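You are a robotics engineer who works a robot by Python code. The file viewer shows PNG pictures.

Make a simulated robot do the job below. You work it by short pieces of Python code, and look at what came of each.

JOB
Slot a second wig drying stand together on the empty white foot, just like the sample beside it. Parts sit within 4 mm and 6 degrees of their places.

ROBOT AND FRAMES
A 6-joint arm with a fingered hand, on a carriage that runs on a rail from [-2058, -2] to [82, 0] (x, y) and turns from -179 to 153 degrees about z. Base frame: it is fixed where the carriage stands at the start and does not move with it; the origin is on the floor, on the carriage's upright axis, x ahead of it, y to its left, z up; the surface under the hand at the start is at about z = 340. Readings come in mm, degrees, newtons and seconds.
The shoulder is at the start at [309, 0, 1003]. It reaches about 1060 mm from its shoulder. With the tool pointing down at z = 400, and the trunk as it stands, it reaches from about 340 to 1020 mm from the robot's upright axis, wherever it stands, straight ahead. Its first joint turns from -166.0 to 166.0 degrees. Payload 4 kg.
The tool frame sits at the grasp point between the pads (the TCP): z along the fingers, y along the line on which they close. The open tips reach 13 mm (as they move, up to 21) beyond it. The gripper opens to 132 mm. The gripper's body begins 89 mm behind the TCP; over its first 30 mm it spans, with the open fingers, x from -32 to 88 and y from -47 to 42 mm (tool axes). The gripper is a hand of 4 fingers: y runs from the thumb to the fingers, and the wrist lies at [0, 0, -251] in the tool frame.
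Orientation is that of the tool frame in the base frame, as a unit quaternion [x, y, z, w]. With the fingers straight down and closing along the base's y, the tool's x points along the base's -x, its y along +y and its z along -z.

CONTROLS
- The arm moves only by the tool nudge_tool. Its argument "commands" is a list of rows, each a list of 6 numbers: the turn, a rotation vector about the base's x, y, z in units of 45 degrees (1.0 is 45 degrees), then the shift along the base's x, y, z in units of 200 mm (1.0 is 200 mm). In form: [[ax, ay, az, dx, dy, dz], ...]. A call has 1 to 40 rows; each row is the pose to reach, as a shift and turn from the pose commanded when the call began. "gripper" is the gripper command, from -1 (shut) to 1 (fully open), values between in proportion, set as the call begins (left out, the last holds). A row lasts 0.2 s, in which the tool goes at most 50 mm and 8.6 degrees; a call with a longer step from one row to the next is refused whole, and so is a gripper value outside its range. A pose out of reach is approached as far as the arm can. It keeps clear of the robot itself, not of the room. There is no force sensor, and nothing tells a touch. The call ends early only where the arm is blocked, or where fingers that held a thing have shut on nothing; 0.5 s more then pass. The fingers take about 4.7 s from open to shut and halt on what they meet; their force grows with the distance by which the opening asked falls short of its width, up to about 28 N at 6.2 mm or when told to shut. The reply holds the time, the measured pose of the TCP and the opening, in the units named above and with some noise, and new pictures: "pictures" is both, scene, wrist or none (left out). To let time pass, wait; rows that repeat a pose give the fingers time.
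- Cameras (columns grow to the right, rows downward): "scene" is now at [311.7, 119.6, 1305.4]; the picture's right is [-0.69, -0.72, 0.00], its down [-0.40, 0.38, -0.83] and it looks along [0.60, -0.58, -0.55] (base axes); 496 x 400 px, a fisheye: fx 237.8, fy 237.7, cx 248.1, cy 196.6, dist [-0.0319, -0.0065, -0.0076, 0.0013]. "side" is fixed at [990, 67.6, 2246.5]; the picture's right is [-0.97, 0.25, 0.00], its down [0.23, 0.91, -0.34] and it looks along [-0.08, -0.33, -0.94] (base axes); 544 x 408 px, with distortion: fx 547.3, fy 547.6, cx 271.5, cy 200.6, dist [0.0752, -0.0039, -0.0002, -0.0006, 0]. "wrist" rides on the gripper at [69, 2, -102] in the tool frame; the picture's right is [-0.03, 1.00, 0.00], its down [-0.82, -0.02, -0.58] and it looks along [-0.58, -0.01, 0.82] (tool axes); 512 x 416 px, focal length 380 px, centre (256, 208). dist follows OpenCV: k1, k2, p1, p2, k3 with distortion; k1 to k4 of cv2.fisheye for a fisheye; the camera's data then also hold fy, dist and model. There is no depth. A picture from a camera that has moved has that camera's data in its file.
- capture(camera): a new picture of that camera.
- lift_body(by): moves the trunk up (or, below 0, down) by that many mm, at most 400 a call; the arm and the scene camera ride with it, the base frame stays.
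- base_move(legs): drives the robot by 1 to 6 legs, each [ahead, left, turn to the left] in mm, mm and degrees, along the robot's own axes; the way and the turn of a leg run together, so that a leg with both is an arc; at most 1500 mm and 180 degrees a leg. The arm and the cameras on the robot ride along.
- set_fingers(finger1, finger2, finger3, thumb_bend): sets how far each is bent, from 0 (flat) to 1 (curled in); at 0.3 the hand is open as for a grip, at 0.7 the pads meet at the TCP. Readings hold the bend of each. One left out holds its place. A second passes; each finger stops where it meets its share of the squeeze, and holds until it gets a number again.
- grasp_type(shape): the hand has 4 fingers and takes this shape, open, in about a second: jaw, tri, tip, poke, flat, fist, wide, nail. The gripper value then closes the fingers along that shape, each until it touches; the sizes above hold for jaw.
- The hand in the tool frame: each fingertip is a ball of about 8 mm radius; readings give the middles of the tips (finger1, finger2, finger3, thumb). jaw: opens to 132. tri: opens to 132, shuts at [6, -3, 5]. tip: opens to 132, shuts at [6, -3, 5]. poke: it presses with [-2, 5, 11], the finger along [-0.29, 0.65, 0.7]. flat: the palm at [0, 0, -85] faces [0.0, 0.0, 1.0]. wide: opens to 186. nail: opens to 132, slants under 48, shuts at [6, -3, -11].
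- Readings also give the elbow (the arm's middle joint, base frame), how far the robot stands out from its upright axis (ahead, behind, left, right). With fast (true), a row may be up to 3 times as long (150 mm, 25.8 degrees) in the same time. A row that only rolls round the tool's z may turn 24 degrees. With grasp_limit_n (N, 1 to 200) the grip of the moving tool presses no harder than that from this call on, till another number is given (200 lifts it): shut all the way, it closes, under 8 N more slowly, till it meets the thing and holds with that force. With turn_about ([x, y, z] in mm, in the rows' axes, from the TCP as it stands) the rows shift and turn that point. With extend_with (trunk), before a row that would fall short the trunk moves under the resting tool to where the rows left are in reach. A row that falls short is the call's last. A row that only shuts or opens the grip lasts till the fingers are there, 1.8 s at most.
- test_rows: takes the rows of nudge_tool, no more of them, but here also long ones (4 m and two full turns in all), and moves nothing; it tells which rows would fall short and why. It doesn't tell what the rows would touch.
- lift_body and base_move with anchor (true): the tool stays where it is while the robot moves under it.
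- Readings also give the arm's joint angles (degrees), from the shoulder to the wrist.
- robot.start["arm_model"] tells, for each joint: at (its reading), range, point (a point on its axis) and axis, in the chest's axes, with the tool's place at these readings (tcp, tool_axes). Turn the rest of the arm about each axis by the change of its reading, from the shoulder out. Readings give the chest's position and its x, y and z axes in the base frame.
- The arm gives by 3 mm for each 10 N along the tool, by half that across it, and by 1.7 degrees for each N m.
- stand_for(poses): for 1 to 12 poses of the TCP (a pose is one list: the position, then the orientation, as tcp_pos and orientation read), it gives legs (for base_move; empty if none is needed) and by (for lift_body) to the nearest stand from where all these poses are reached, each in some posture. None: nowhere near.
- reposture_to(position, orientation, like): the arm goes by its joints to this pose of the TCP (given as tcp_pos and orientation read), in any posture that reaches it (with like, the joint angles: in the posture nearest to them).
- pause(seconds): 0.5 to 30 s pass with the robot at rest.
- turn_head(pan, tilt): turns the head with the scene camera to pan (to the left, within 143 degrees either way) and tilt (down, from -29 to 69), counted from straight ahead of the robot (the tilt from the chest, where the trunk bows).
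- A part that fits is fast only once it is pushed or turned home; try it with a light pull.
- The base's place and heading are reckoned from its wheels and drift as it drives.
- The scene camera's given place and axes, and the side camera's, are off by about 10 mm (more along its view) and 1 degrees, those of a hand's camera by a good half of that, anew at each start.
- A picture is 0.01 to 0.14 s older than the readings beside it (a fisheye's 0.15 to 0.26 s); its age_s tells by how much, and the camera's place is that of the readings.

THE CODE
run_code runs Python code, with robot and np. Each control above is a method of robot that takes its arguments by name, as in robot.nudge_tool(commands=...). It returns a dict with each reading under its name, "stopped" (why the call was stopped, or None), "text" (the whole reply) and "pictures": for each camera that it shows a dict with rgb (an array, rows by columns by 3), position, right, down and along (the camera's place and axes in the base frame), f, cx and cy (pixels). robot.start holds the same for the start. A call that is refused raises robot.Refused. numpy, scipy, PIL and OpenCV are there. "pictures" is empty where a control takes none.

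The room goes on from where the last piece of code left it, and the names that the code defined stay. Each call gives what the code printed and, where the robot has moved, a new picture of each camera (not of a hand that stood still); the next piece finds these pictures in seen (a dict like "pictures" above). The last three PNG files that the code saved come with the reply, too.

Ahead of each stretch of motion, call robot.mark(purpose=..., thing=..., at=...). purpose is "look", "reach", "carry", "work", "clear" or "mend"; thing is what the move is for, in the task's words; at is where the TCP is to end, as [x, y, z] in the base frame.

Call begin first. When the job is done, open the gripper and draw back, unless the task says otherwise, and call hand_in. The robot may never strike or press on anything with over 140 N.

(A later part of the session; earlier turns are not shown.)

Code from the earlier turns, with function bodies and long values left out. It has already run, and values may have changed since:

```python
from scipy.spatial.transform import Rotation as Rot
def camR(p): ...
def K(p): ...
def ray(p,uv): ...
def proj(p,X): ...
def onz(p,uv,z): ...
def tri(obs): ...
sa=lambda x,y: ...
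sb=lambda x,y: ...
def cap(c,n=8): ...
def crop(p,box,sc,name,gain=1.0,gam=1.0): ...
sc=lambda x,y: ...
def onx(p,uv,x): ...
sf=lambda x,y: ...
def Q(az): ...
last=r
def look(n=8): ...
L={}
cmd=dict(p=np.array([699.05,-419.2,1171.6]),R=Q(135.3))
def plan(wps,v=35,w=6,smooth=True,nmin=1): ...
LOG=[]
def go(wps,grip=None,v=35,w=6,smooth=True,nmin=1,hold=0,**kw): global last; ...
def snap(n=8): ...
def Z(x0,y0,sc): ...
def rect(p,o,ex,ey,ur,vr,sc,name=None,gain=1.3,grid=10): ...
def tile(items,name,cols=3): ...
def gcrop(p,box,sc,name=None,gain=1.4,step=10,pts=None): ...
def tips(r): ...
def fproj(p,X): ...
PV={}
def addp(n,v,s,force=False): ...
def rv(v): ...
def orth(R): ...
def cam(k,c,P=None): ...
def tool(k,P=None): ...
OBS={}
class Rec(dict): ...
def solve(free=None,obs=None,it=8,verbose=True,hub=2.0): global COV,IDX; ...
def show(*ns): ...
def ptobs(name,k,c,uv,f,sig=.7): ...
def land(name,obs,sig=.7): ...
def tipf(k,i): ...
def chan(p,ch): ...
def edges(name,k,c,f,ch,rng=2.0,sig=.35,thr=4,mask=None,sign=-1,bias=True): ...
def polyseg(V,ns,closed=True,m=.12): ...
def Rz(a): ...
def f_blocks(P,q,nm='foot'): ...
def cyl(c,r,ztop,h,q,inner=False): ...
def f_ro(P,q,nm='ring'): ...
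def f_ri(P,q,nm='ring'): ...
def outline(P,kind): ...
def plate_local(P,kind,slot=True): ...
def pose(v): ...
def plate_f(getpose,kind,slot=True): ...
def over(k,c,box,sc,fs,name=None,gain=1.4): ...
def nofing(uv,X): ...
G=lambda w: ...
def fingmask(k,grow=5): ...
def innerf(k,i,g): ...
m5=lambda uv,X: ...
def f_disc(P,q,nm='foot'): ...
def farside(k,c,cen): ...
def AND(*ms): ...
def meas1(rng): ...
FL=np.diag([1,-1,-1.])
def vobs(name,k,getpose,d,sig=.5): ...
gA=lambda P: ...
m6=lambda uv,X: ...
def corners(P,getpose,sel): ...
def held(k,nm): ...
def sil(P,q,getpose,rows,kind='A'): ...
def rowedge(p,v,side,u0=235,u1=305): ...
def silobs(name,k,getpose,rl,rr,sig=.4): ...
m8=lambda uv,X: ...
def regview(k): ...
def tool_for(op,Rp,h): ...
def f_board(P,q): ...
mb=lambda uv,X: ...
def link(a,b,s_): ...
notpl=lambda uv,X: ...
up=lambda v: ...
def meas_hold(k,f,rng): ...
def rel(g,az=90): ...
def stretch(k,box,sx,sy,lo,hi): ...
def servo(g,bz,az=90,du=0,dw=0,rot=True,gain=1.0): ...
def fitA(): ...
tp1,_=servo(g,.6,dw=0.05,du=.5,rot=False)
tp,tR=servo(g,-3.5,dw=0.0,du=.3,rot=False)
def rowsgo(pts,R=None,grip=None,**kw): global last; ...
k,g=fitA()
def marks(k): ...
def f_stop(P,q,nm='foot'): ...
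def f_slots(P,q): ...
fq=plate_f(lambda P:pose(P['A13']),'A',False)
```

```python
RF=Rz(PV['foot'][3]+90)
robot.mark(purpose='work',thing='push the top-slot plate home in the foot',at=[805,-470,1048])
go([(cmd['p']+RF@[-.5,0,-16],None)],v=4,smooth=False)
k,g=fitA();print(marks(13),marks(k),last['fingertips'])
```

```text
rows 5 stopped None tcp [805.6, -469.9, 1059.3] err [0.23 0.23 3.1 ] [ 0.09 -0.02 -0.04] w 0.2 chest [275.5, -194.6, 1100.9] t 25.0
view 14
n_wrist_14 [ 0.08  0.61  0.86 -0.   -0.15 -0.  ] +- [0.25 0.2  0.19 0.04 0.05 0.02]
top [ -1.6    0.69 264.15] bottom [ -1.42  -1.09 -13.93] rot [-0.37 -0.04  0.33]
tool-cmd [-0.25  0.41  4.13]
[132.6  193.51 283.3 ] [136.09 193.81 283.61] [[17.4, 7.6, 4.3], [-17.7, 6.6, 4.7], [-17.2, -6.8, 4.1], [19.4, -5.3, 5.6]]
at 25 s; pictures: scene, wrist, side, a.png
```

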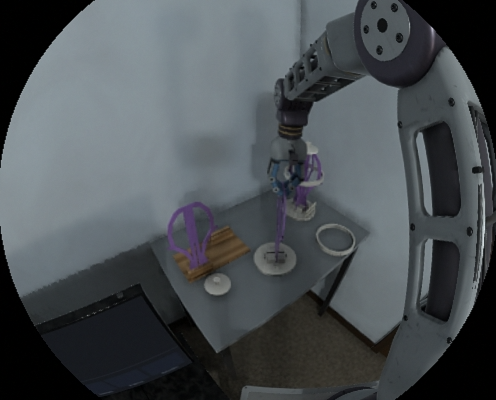

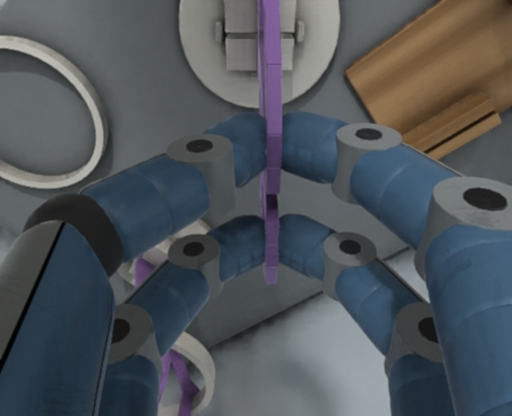

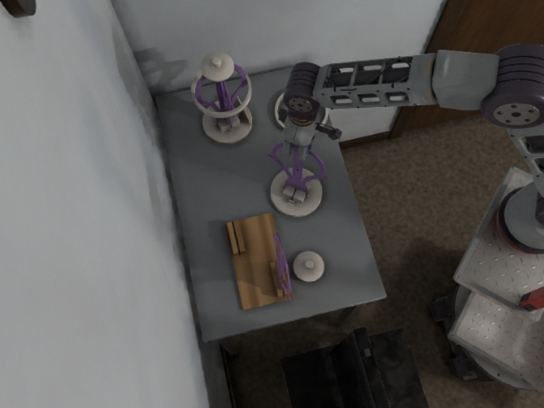

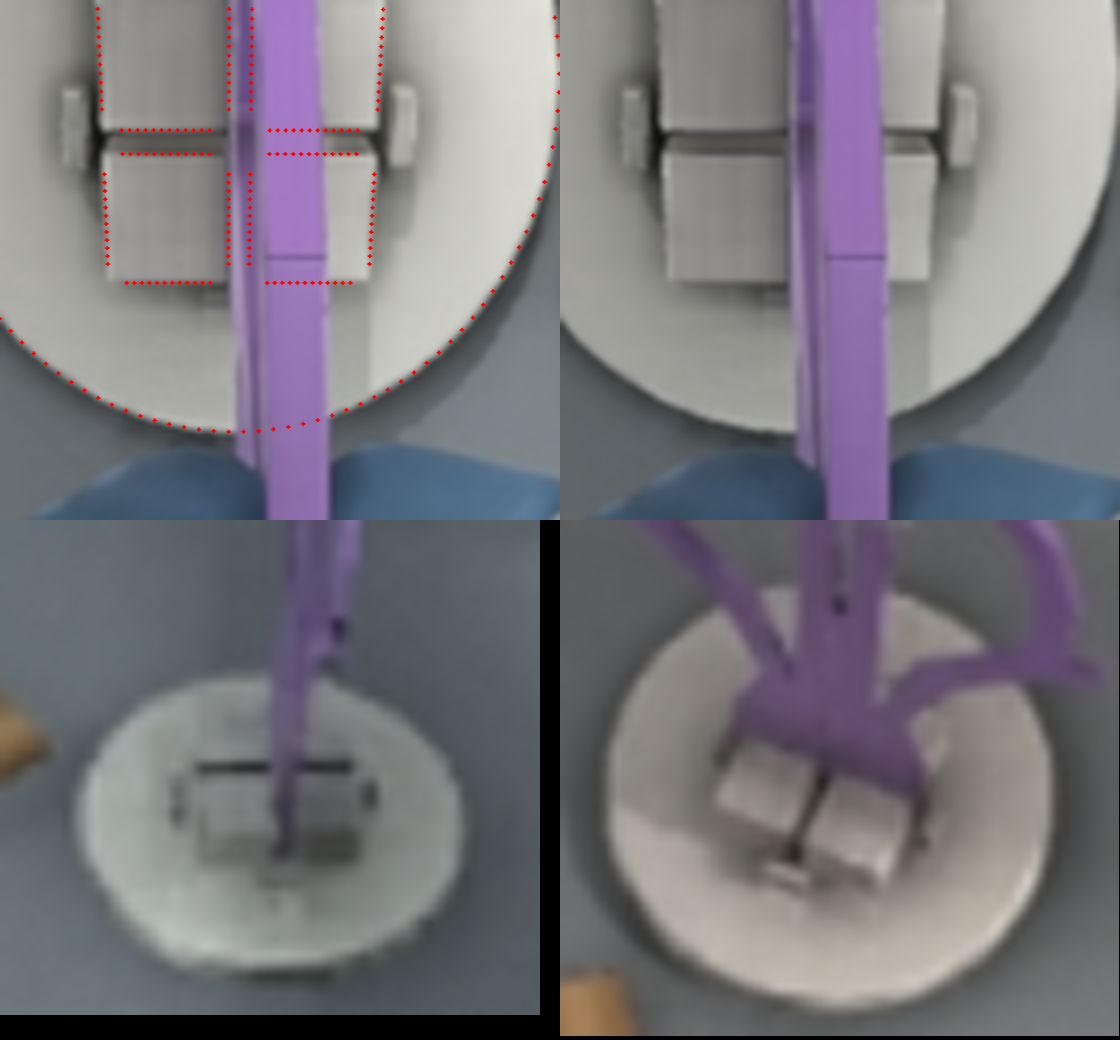

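```python
def sidefit(k,g,kind='A',zmax=1000):
    o,R=g(PV);nm=f'P{k}';addp(nm,[*o,0,0,np.degrees(np.arctan2(R[1,0],R[0,0]))],[2,2,.3,.3,1,1],True);fq=plate_f(lambda P:pose(P[nm]),kind,False)
    for _ in range(2): edges(nm,k,'side',fq,'pur',1.5,thr=4,mask=lambda uv,X:(X[:,2]<zmax)&(X[:,2]>805));solve([nm],verbose=False)
    del OBS[f'{nm}@side{k}'];rel(lambda P:pose(P[nm]))
OBS.pop('A13@side13',None)
for kk in(9,10,11,12,13,14): rel(held(kk,'hA8'));sidefit(kk,held(kk,'hA8'),zmax=990)
```

```text
top [ -0.37   0.68 286.97] bottom [0.44 1.45 8.89] rot [ 0.16 -0.17 -0.17]
top [ -0.03   0.6  286.97] bottom [0.36 1.4  8.88] rot [ 0.16 -0.08 -0.06]
top [  0.04  -1.31 281.01] bottom [ 0.91 -2.6   2.92] rot [-0.27 -0.18  0.32]
top [  0.6   -1.38 281.01] bottom [ 0.43 -2.44  2.92] rot [-0.22  0.04  0.61]
top [  0.5   -0.02 279.55] bottom [ 1.45 -1.41  1.47] rot [-0.29 -0.19  0.31]
top [  1.    -0.21 279.54] bottom [ 1.23 -1.33  1.46] rot [-0.23 -0.04  0.5 ]
top [  0.52   2.26 279.05] bottom [1.44 0.79 0.96] rot [-0.3  -0.19  0.32]
top [  0.59   2.04 279.03] bottom [1.34 1.07 0.94] rot [-0.2  -0.15  0.62]
top [ -0.7    0.81 275.17] bottom [ 0.02 -0.87 -2.92] rot [-0.35 -0.15  0.33]
top [ -0.89   0.48 275.16] bottom [ 0.79 -0.37 -2.93] rot [-0.18 -0.34  0.71]
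top [ -1.6    0.69 264.15] bottom [ -1.42  -1.09 -13.93] rot [-0.37 -0.04  0.33]
top [ -1.5    0.28 264.13] bottom [ -1.05  -0.25 -13.96] rot [-0.11 -0.09  0.73]
at 25 s; pictures: none, as the robot has not moved
```

```python
p=cmd['p'].copy()
rowsgo([p+RF@[.2,0,4.2],p+RF@[.9,0,4.6],p+RF@[.9,0,2.5],p+RF@[.8,0,-.5]])
k,g=fitA();print(marks(13),marks(k))
```

```text
stopped None tcp [804.1, -470.5, 1056.1] err [-0.64 -0.86  0.4 ] w 0.2 t 26.1 [[18.3, 7.2, 4.8], [-17.7, 6.6, 4.7], [-17.2, -6.8, 4.1], [19.4, -5.3, 5.6]]
view 15
n_wrist_15 [-0.13 -0.07  0.83  0.03 -0.01 -0.17] +- [0.25 0.21 0.19 0.04 0.06 0.02]
top [ -0.65   0.75 260.1 ] bottom [  0.25  -0.88 -17.98] rot [-0.34 -0.18  0.33]
tool-cmd [-0.41  0.46  0.58]
[132.6  193.51 283.3 ] [132.55 193.11 283.5 ]
at 26 s; pictures: scene, wrist, side, a.png
```

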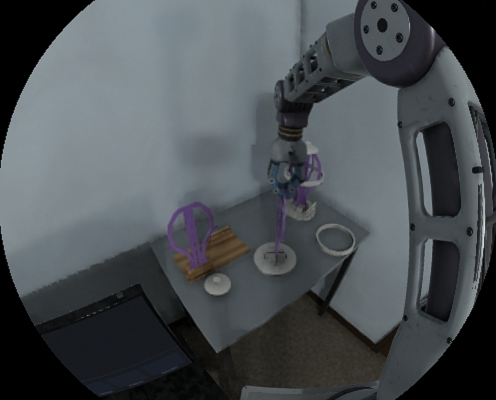

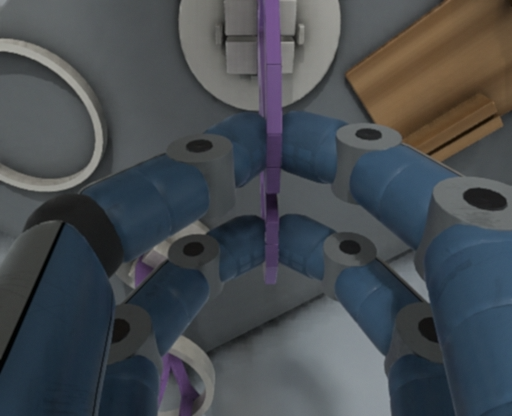

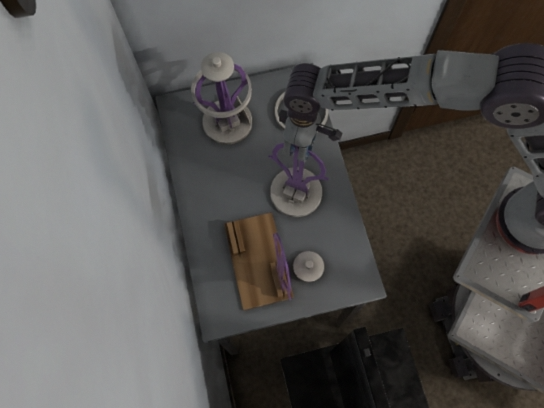

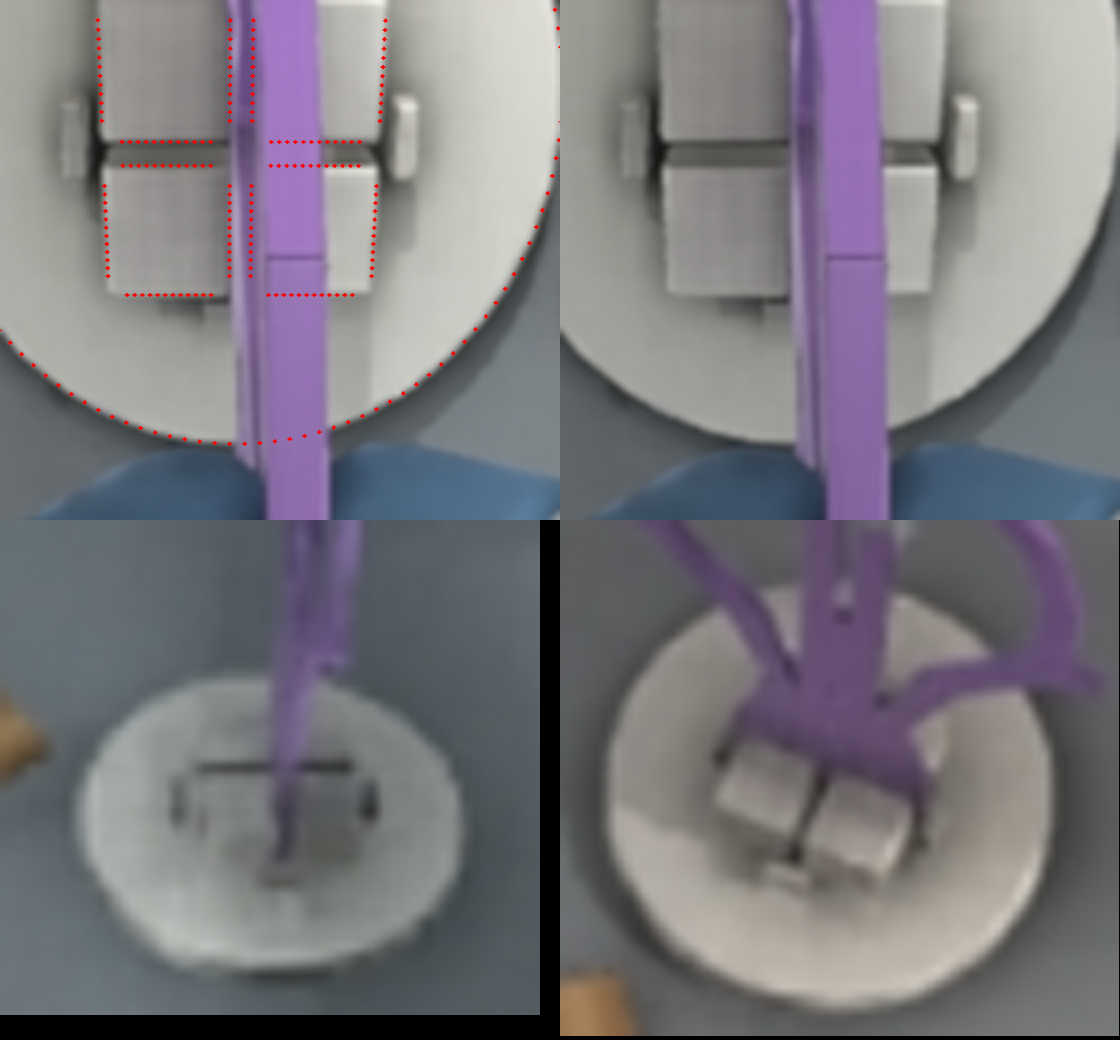

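```python
go([(cmd['p']+RF@[0,0,-15],None)],v=4,smooth=False)
k,g=fitA();print(marks(13),marks(k));show('footd')
```

```text
rows 4 stopped None tcp [804.1, -470.9, 1046.4] err [-0.64 -1.26  5.7 ] [ 0.05 -0.13  0.06] w 0.2 chest [275.0, -193.4, 1103.9] t 27.2
view 16
n_wrist_16 [ 0.51  0.06  0.91 -0.01 -0.11 -0.09] +- [0.25 0.21 0.18 0.05 0.06 0.03]
top [ -0.54   1.96 251.67] bottom [ -0.89  -0.18 -26.41] rot [-0.44  0.07  0.35]
tool-cmd [-1.22 -0.44  7.15]
[132.6  193.51 283.3 ] [133.67 194.95 284.78]
footd [ 29.76   2.38  74.36 -26.85   8.  ] +-
at 27 s; pictures: scene, wrist, side, a.png
```

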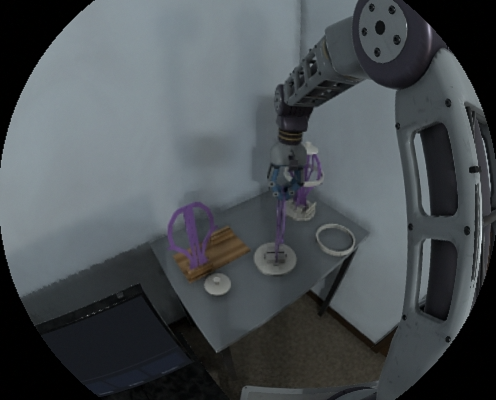

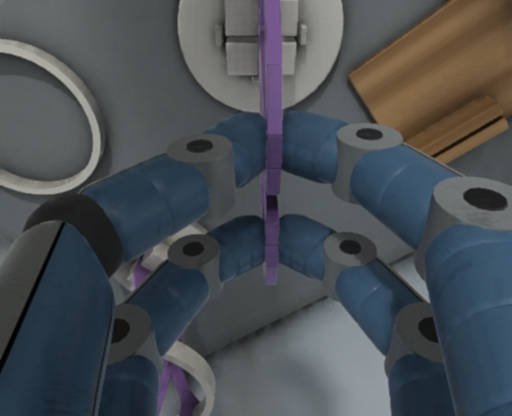

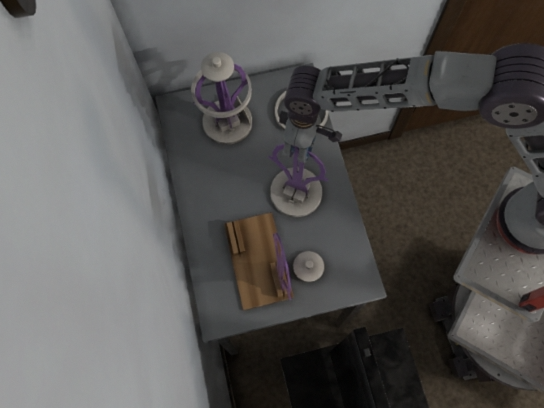

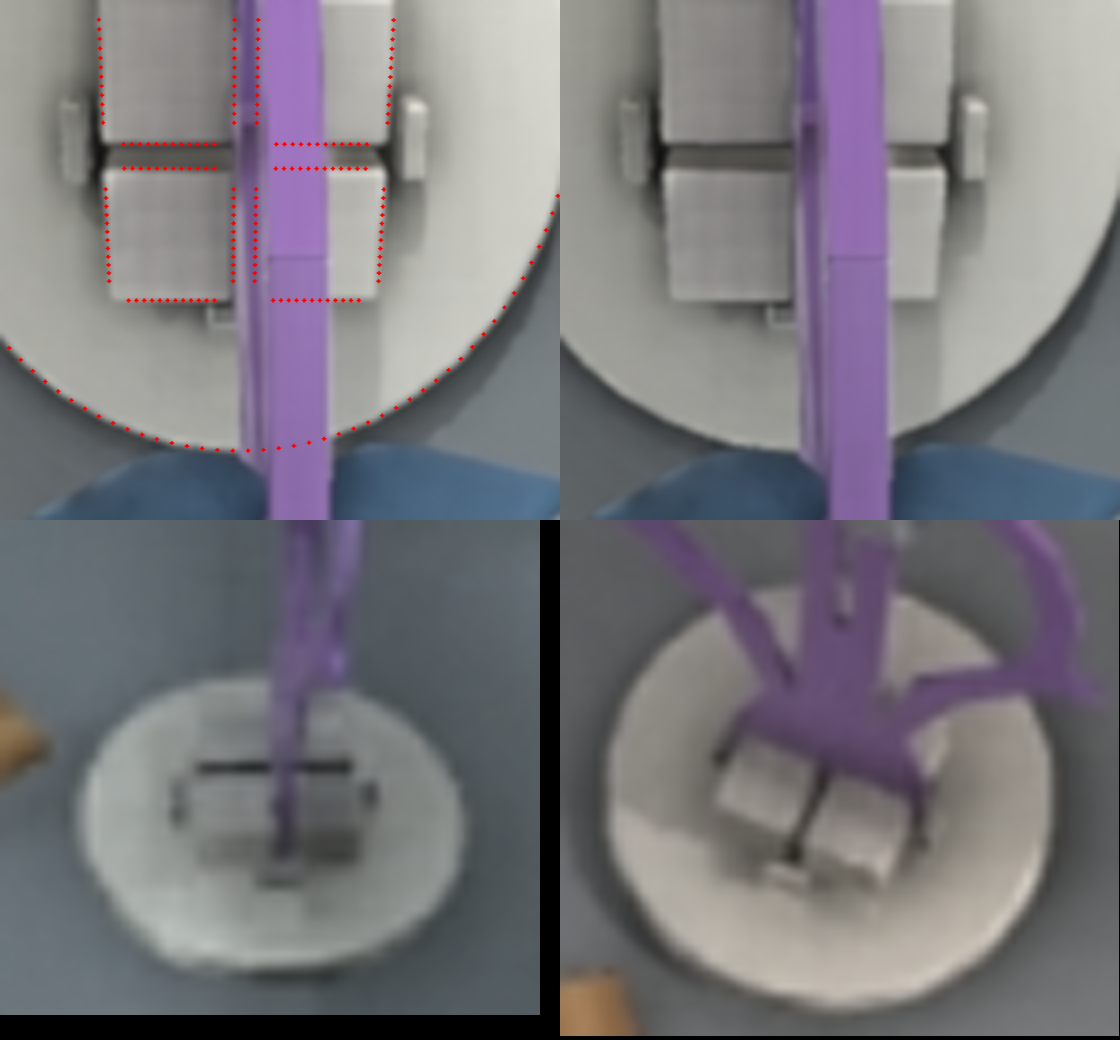

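```python
addp('B',[905,-232,1049,-1.6,0,90],[30,30,30,3,1,2]);gB=lambda P:pose(P['B']);fB=plate_f(gB,'B',False)
OBS['Bz']=lambda P:np.array([P['B'][2]-P['A'][2]])/.3
for rng in(3,2,1.5,1.5):
    edges('B',9,'scene',fB,'pur',rng,thr=3,mask=lambda uv,X:X[:,2]>812)
    edges('B',9,'side',fB,'pur',min(rng,1.5),.6,thr=5,mask=lambda uv,X:X[:,2]>900)
    if rng<3: edges('B',4,'wrist',fB,'pur',rng+1,thr=5,mask=lambda uv,X:X[:,2]>900)
    solve(['B'],verbose=False)
show('B')
print(PV['capk'],PV['sknob'])
tile([over(9,'scene',(155,190,245,300),6,[fB]),over(9,'side',(255,215,345,325),6,[fB]),over(4,'wrist',(335,0,485,80),3.6,[fB])],'a.png',3)
```

```text
B [ 903.23 -229.2  1049.12   -1.34   -0.01   90.72] +- [0.11 0.16 0.19 0.04 0.09 0.09]
[ 826.16 -245.33  805.79] [ 948.41 -730.87 1085.2 ]
at 27 s; pictures: a.png
```

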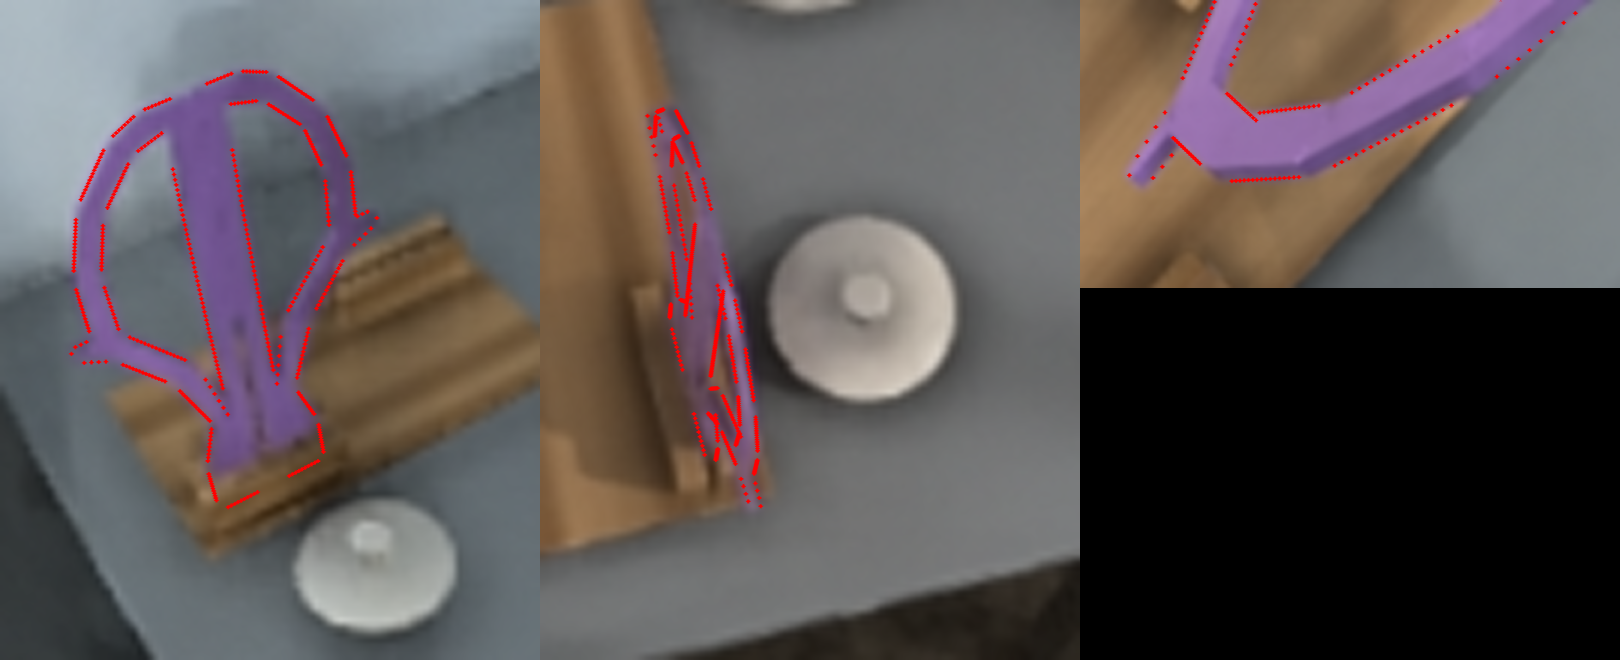

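```python
robot.mark(purpose='clear',thing='top-slot plate standing in the foot',at=[806,-468,1085])
go([(cmd['p']+RF@[0.3,-.9,6.3],None)],v=3.5,smooth=False)
p=cmd['p'].copy()
rowsgo([p+[0,0,.1],p+[0,0,.2],p+[0,0,.3],p+[0,0,.6],p+[0,0,4],p+[0,0,14],p+[0,0,27],p+[0,0,38]],grip=G(36))
k=snap();regview(k);print(last['chest position'],L[k]['scene']['position'])
F=PV['foot'];addp('A2',[F[0],F[1],F[2]+252,0,0,F[3]+90],[8,8,3,2,.5,1]);gA2=lambda P:pose(P['A2']);fA2=plate_f(gA2,'A',False)
tile([over(k,'wrist',(160,0,380,260),3,[f_blocks,f_disc,fA2]),over(k,'scene',(240,160,315,285),6,[fA2]),over(k,'side',(260,110,340,225),7,[fA2])],'a.png',3)
```

```text
rows 2 stopped None tcp [803.7, -469.0, 1047.3] err [-1.35 -0.25  0.3 ] [ 0.2  -0.05 -0.04] w 0.2 chest [275.4, -193.7, 1103.6] t 27.9
stopped None tcp [805.0, -468.8, 1085.3] err [-0.05 -0.05  0.3 ] w 35.7 t 31.1 [[18.3, 25.3, 5.2], [-17.8, 25.5, 5.2], [-18.1, -25.9, 5.2], [19.5, -26.5, 5.4]]
view 17
[275.4, -193.7, 1103.7] [ 439.5  -70.3 1402.4]
at 31 s; pictures: scene, wrist, side, a.png
```

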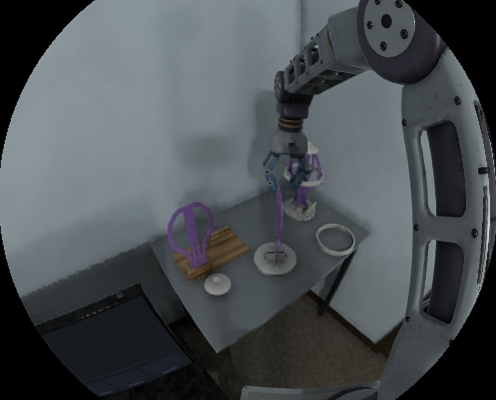

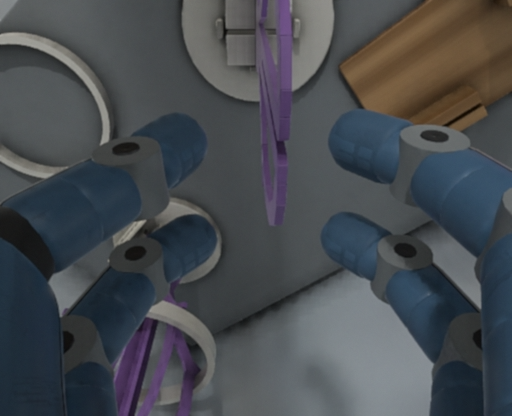

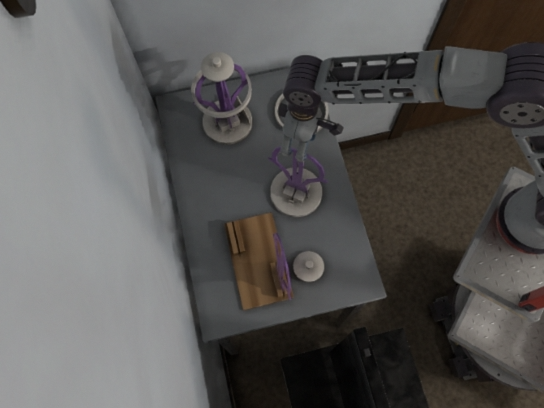

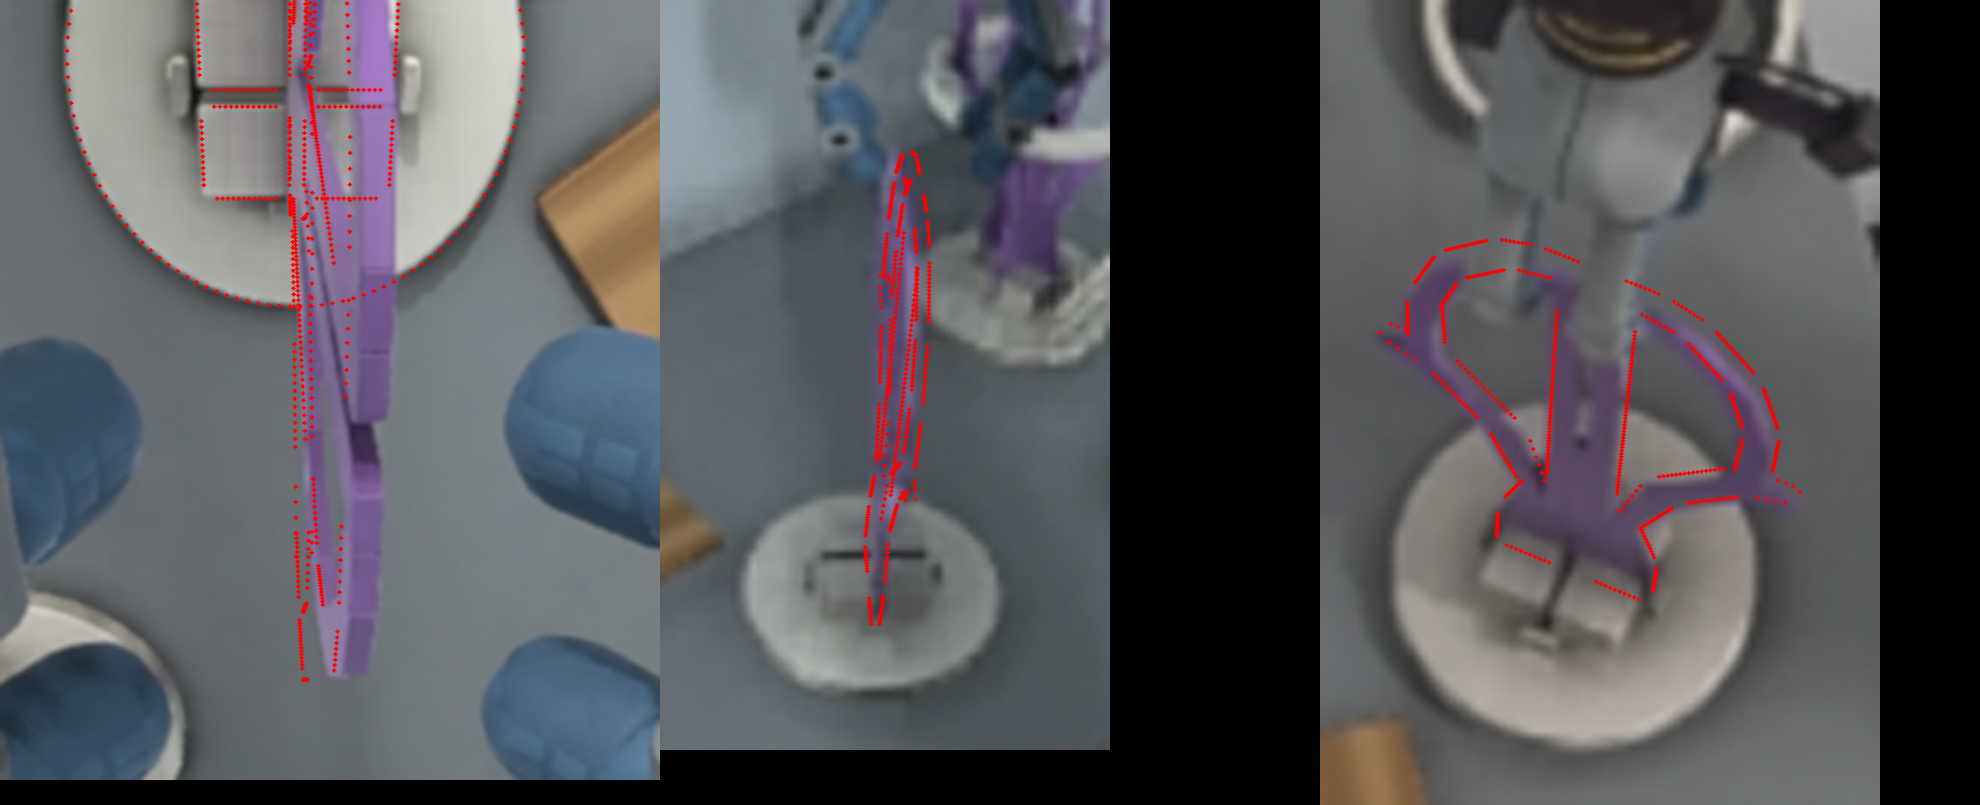

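```python
PV['A2'][:3]+=RF@[0,-5,0];PV['A2'][3]=1.05
notpl2=lambda uv,X:(uv[:,0]<252)|(uv[:,0]>296)
def meas_bg(k,rng,m=notpl2):
    edges('blk',k,'wrist',f_blocks,'lum',rng,thr=6,mask=m,sign=0,bias=False);edges('disc',k,'wrist',f_disc,'lum',rng,.5,thr=10,mask=AND(m,up(104),farside(k,'wrist',PV['foot'])))
    for nm,ff in(('ro',f_ro),('ri',f_ri)): edges(nm,k,'wrist',ff,'lum',rng,.7,thr=10,mask=AND(up(165),fingmask(k)))
    edges('board',k,'wrist',f_board,'wood',rng,.5,thr=8,mask=AND(mb,up(108)))
silobs('A2',17,gA2,range(104,200,4),list(range(2,136,3))+list(range(164,220,3)))
vobs('A2',17,gA2,dict(n22=89.3,n14=117,n6=139.8,f6=163.8,f14=184.3,f22=204.8,f40=224.8),.8)
for rng in(2,1.5):
    meas_bg(17,rng);edges('A2',17,'side',fA2,'pur',1.5,thr=4,mask=lambda uv,X:(X[:,2]<970)&(X[:,2]>808));solve(['A2','n_wrist_17'],verbose=False)
show('A2','n_wrist_17');rel(gA2);print(OBS['A2v@wrist17'](PV))
oB,RB=gB(PV);RtB=Rot.from_matrix(RB@FL)
robot.mark(purpose='reach',thing='purple plate with the bottom slot',at=[903,-229,1047])
go([([850,-360,1100],Q(118)),(oB+RB[:,2]*30,RtB)],v=28,w=6)
k=snap();regview(k)
over(k,'wrist',(0,0,512,416),2.5,[f_blocks,f_disc,fB,f_board,fA2],'a.png');crop(L[k]['wrist'],(220,0,320,250),5,'b.png',1.3);
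```

```text
A2 [ 808.04 -462.02 1053.44    1.1    -0.07  142.48] +- [0.3  0.26 0.45 0.06 0.14 0.05]
n_wrist_17 [0.93 0.17 1.24 0.   0.02 0.02] +- [0.38 0.25 0.23 0.05 0.07 0.03]
top [ -0.02  -5.98 253.01] bottom [  0.31  -0.62 -25.03] rot [ 1.1  -0.07  0.08]
[-0.37 -0.29 -0.65  1.45 -0.01  0.11 -0.29]
rows 12 stopped None tcp [899.2, -230.4, 1077.5] err [-3.33 -1.19 -1.62] [-0.1  -0.03  0.09] w 35.7 chest [275.4, -193.7, 1103.6] t 34.0
view 18
at 34 s; pictures: scene, wrist, side, a.png, b.png
```

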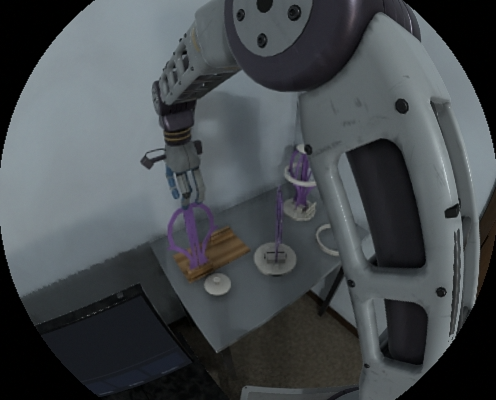

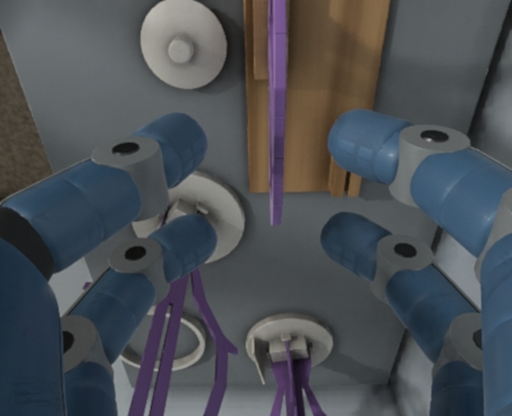

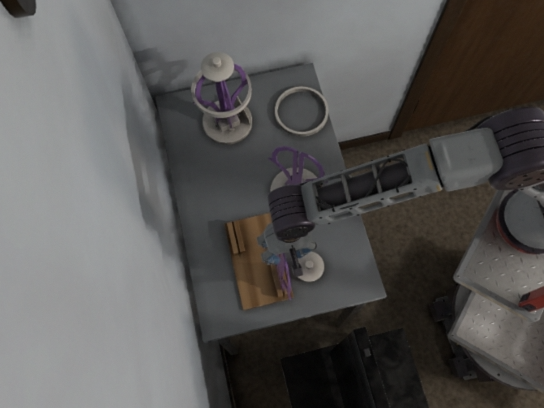

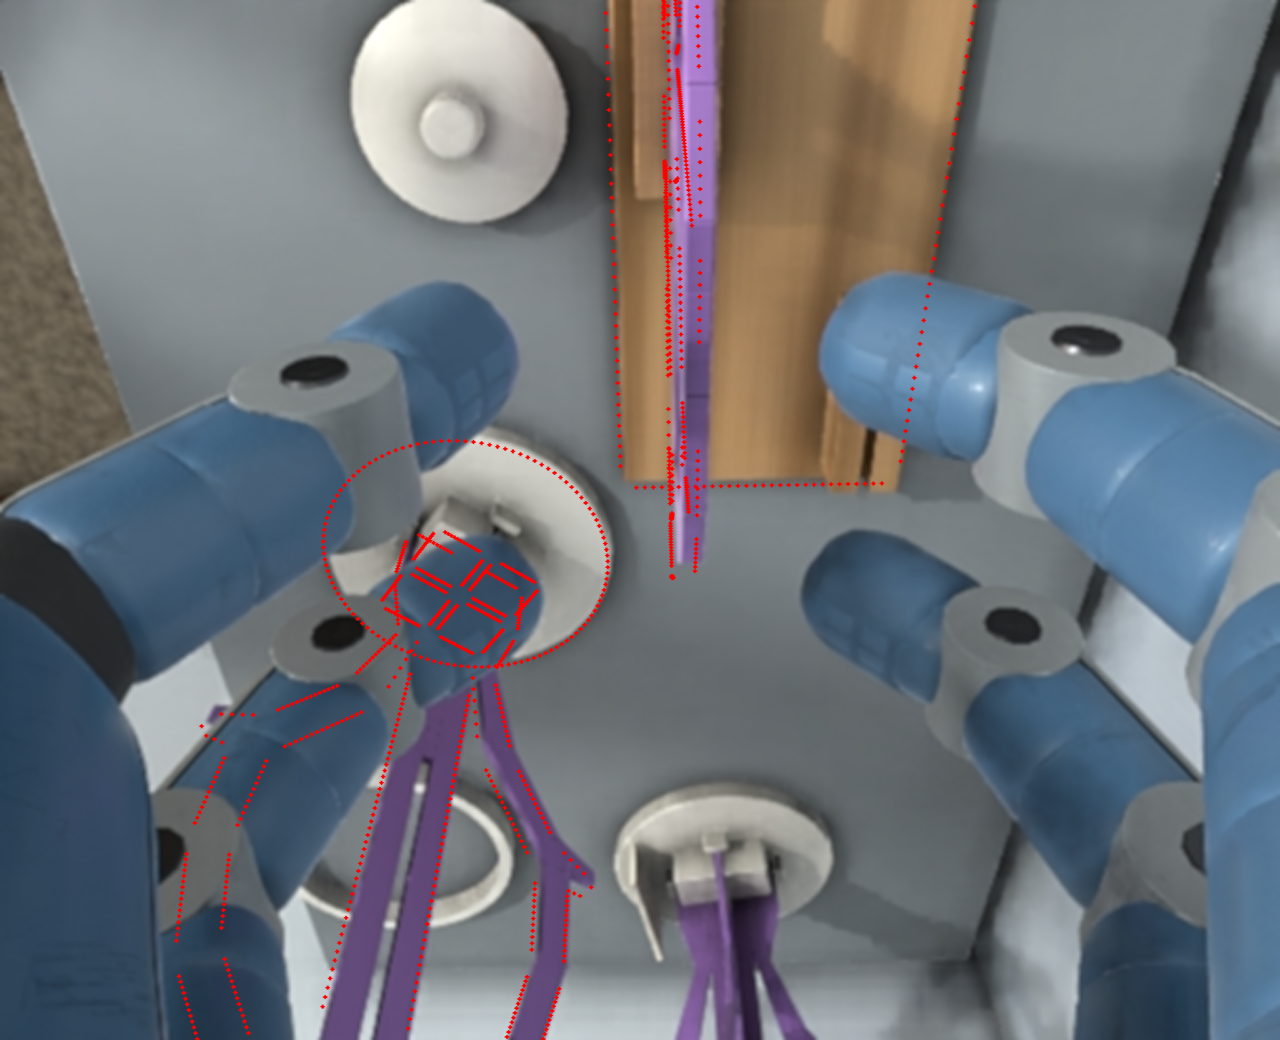

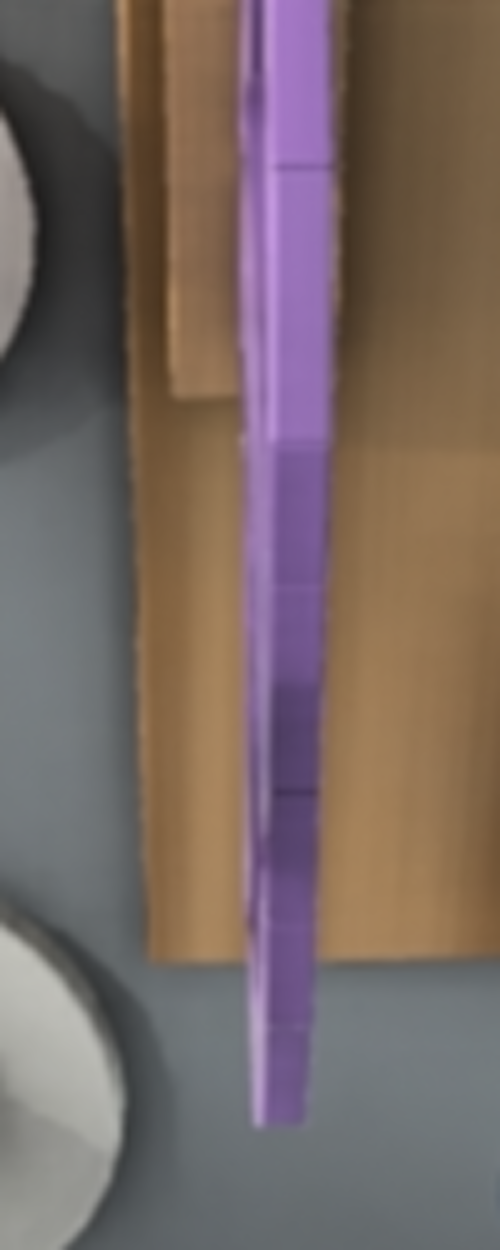

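```python
silobs('B',18,gB,range(196,222,3),list(range(2,222,4)))
vobs('B',18,gB,dict(n40=32.8,n22=87.4,n14=116.2,f14=184.6,f22=205,f40=225),.7)
fm=fingmask(18);fA2s=plate_f(gA2,'A',True)
for rng in(3,2,1.5):
    edges('board',18,'wrist',f_board,'wood',rng,.5,thr=8,mask=AND(fm,lambda uv,X:((uv[:,0]<266)|(uv[:,0]>288))&~((uv[:,0]>325)&(uv[:,1]>100))))
    edges('A2',18,'wrist',fA2s,'pur',rng,thr=5,mask=AND(fm,lambda uv,X:(uv[:,0]>120)&(uv[:,1]>285)))
    edges('A2',18,'side',fA2,'pur',1.5,thr=4,mask=lambda uv,X:uv[:,1]<173)
    edges('disc',18,'wrist',f_disc,'lum',rng,.5,thr=10,mask=AND(fm,lambda uv,X:uv[:,0]>215,farside(18,'wrist',PV['foot'])))
    solve(['B','A2','n_wrist_18','n_wrist_17'],verbose=False)
for kk in(13,14,15,16): OBS.pop(f'h@side{kk}',None)
solve(verbose=False,it=4)
show('wrist','foot','footd','board','A','B','A2','pl_H','n_wrist_17','n_wrist_18');rel(gA2);print(OBS['Bv@wrist18'](PV))
o,R=tool(18);oB,RB=gB(PV);print('tool-cmd',o-cmd['p'],'tool in plate',(o-oB)@RB,Rot.from_matrix(RB.T@R@FL).as_rotvec(degrees=True))
```

```text
wrist [-2.73  1.11  4.02 -0.73  0.7   0.49] +- [0.24 0.51 0.96 0.06 0.08 0.11]
foot [ 804.1  -466.91  799.32   52.31] +- [0.46 0.46 1.06 0.13]
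footd [ 29.85   2.49  74.53 -26.96   8.  ] +- [0.07 0.02 0.18 0.19 3.  ]
board [ 886.76 -423.48  768.27    0.23  139.95  249.53    3.34] +- [0.44 0.48 1.12 0.13 0.45 0.73 0.62]
A [1008.61 -368.09 1048.13    1.73    0.06   90.06] +- [0.47 0.55 0.92 0.07 0.06 0.13]
B [ 903.92 -228.61 1048.29   -1.44    0.11   90.09] +- [0.55 0.69 0.92 0.06 0.1  0.13]
A2 [ 808.1  -462.36 1052.82    1.13   -0.15  142.4 ] +- [0.45 0.46 0.93 0.06 0.07 0.13]
pl_H [278.39] +- [0.98]
n_wrist_17 [ 1.   -0.19  0.9   0.05  0.09  0.02] +- [0.4  0.35 0.34 0.06 0.06 0.05]
n_wrist_18 [-1.24 -0.75  2.26 -0.04 -0.04  0.04] +- [0.51 0.51 0.47 0.06 0.06 0.05]
top [ -0.38  -6.04 253.5 ] bottom [  0.36  -0.55 -24.84] rot [ 1.13 -0.15  0.09]
[-0.64  1.26  0.55 -0.6   0.15 -0.3 ]
tool-cmd [-3.65 -1.66 -0.53] tool in plate [-2.31  4.28 30.41] [0.09 0.03 0.77]
at 34 s; pictures: none, as the robot has not moved
```

```python
tgt=oB-1.5*RB[:,2];RtB=Rot.from_matrix(RB@FL);off=(o-cmd['p'])*[.7,.7,1]
go([(tgt-off,RtB)],grip=G(18),v=10)
k=snap();regview(k)
over(k,'wrist',(0,0,512,416),2.5,[f_blocks,f_disc,fB,f_board,fA2],'a.png');crop(L[k]['wrist'],(220,40,320,290),5,'b.png',1.3);
```

```text
rows 5 stopped None tcp [904.9, -227.9, 1046.6] err [-1.62 -0.45 -0.72] [0.11 0.14 0.24] w 18.6 chest [275.5, -193.7, 1103.6] t 35.3
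view 19
at 35 s; pictures: scene, wrist, side, a.png, b.png
```

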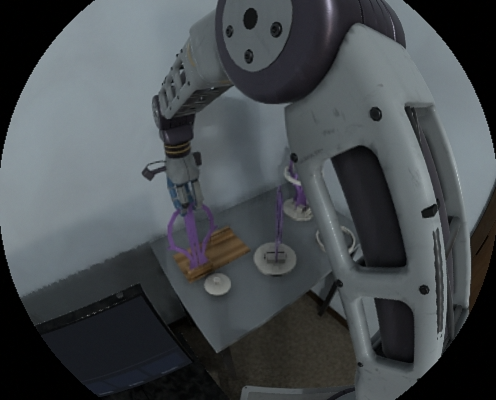

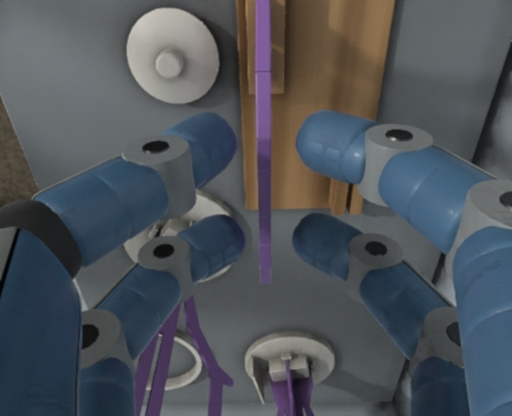

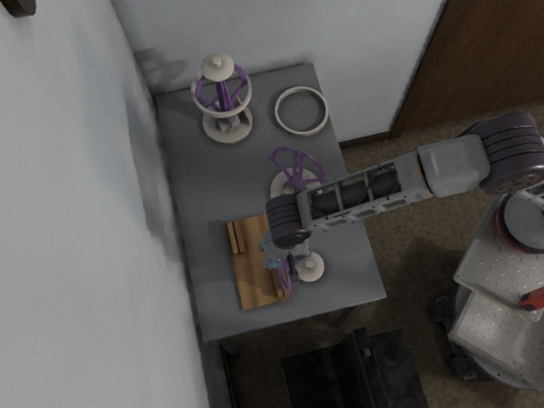

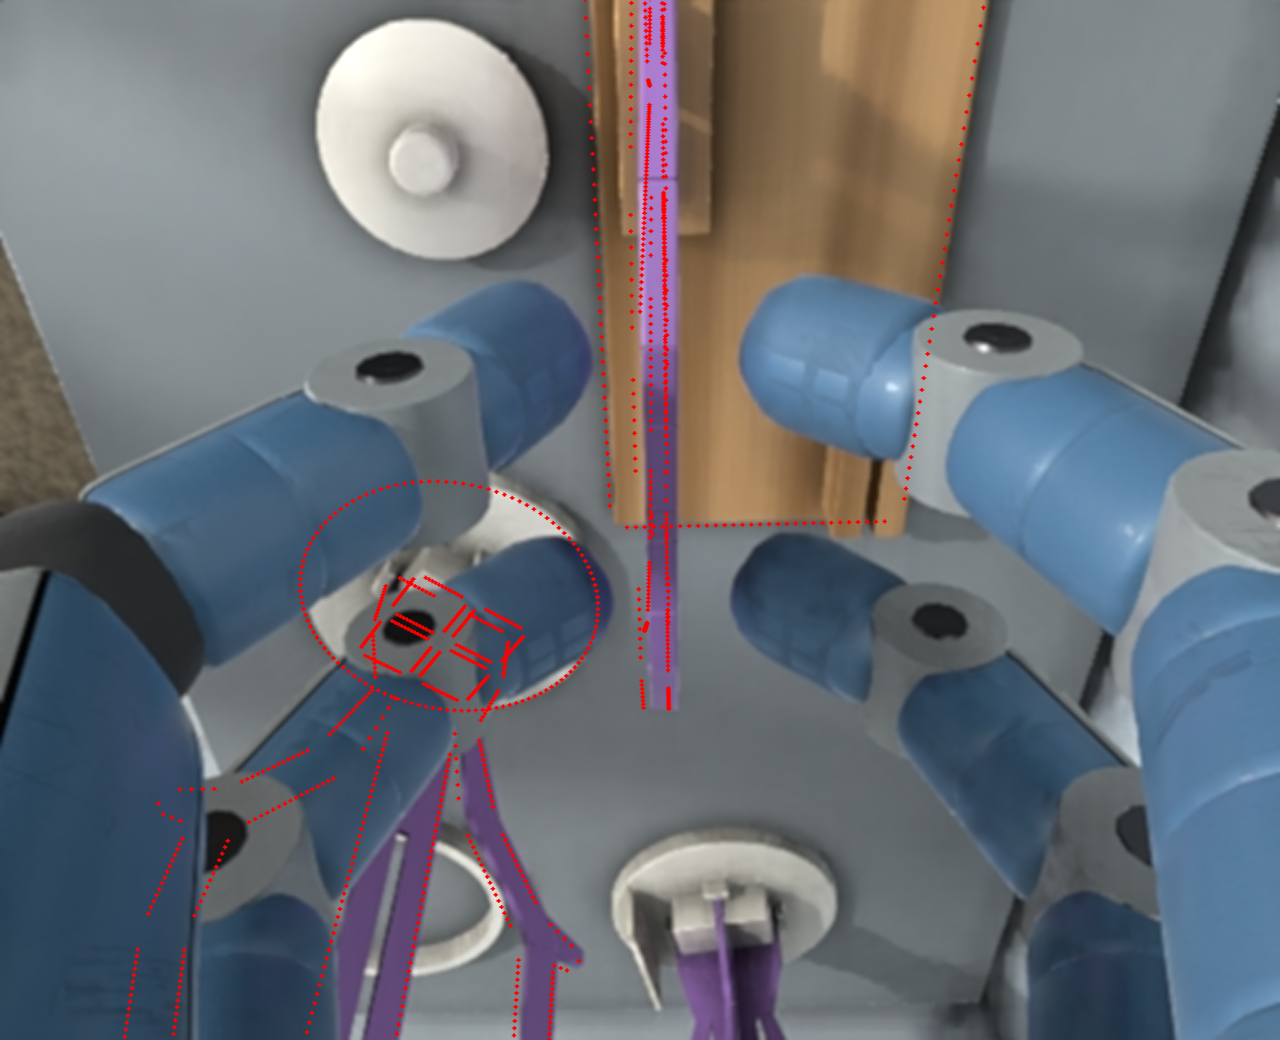

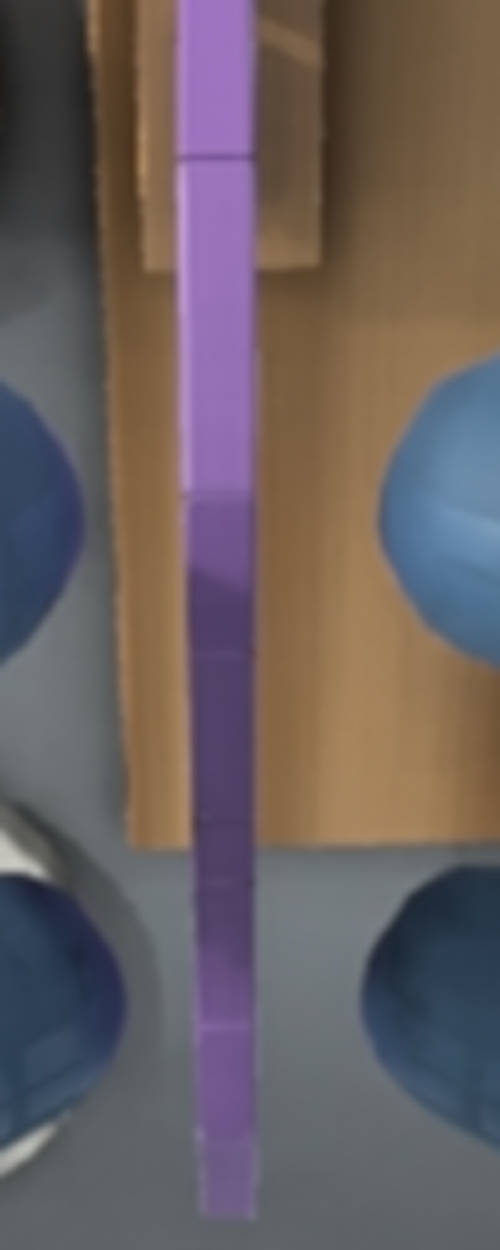

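```python
silobs('B',19,gB,range(2,280,5),range(2,280,5))
vobs('B',19,gB,dict(n40=71,n22=138.2,n14=170.2,f14=245,f22=267,f40=283.2),.7)
fm=fingmask(19);PV['n_wrist_19'][:]=PV['n_wrist_18']*.7
for rng in(3,2,1.5):
    edges('board',19,'wrist',f_board,'wood',rng,.5,thr=8,mask=AND(fm,lambda uv,X:((uv[:,0]<254)|(uv[:,0]>278))&~((uv[:,0]>325)&(uv[:,1]>100))))
    edges('A2',19,'wrist',fA2s,'pur',rng,thr=5,mask=AND(fm,lambda uv,X:(uv[:,0]>140)&(uv[:,1]>315)))
    solve(['B','n_wrist_19','n_wrist_18'],verbose=False)
show('B','n_wrist_19');print(OBS['Bv@wrist19'](PV))
o,R=tool(19);oB,RB=gB(PV);print('tool-cmd',o-cmd['p'],'tool in plate',(o-oB)@RB,Rot.from_matrix(RB.T@R@FL).as_rotvec(degrees=True))
```

```text
B [ 903.84 -228.58 1048.47   -1.45    0.12   90.1 ] +- [0.08 0.13 0.16 0.03 0.08 0.03]
n_wrist_19 [-1.18 -0.91  0.07 -0.09  0.05 -0.11] +- [0.08 0.18 0.22 0.03 0.02 0.02]
[-1.09  0.45  0.6  -0.32  0.05  0.38]
tool-cmd [-1.46  0.15 -1.2 ] tool in plate [ 1.28 -1.16 -2.39] [0.17 0.02 0.25]
at 35 s; pictures: none, as the robot has not moved
```

```python
print(robot.test_rows(commands=plan([([904,-229,1110],Q(90)),([865,-330,1290],Q(70)),([812,-455,1352],Q(53)),([808,-462,1340],Q(52))])[0].tolist())['text'])
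go([(cmd['p']+[-.9,-.9,.5],None)],grip=-1,nmin=2,hold=3)
print(last['fingertips'])
robot.mark(purpose='carry',thing='purple plate with the bottom slot, over the standing plate',at=[808,-462,1340])
p=cmd['p']
go([(p+[-.8,0,40],None),(p+[0,-4,85],Q(89))],v=17)
print(last['fingertips'])
k=snap();regview(k)
addp('hB',[0,0,-2,0,0,0],[3,3,3,3,3,3]);g20=held(k,'hB');f20=plate_f(g20,'B',False)
tile([over(k,'scene',(150,160,240,285),7,[f20]),crop(L[k]['scene'],(150,160,240,285),7,None,1.5)],'a.png',2)
tile([crop(L[k]['wrist'],(180,0,360,300),4,None,1.3),stretch(k,(245,0,290,300),12,4,40,170)],'b.png',2);
```

```text
every row is in reach
fingertips at the last pose, as now bent (base frame): [[832.0, -458.0, 1335.0], [809.0, -486.0, 1335.0], [784.0, -466.0, 1335.0], [806.0, -437.0, 1335.0]]
rows 5 stopped None tcp [904.2, -228.8, 1047.6] err [-1.42 -0.45 -0.22] [ 0.11 -0.02  0.24] w 0.8 chest [275.5, -193.7, 1103.6] t 37.3
[[18.3, 6.8, 3.8], [-17.9, 7.3, 4.4], [-18.1, -5.5, 3.9], [19.0, -6.2, 3.4]]
rows 7 stopped None tcp [904.8, -231.1, 1133.3] err [-0.82  1.25  0.48] [ 0.16 -0.33 -0.3 ] w 0.8 chest [275.4, -193.7, 1103.6] t 39.1
[[18.3, 6.8, 3.8], [-17.9, 7.3, 4.4], [-18.1, -5.5, 3.9], [19.0, -6.2, 3.4]]
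view 20
at 39 s; pictures: scene, wrist, side, a.png, b.png
```

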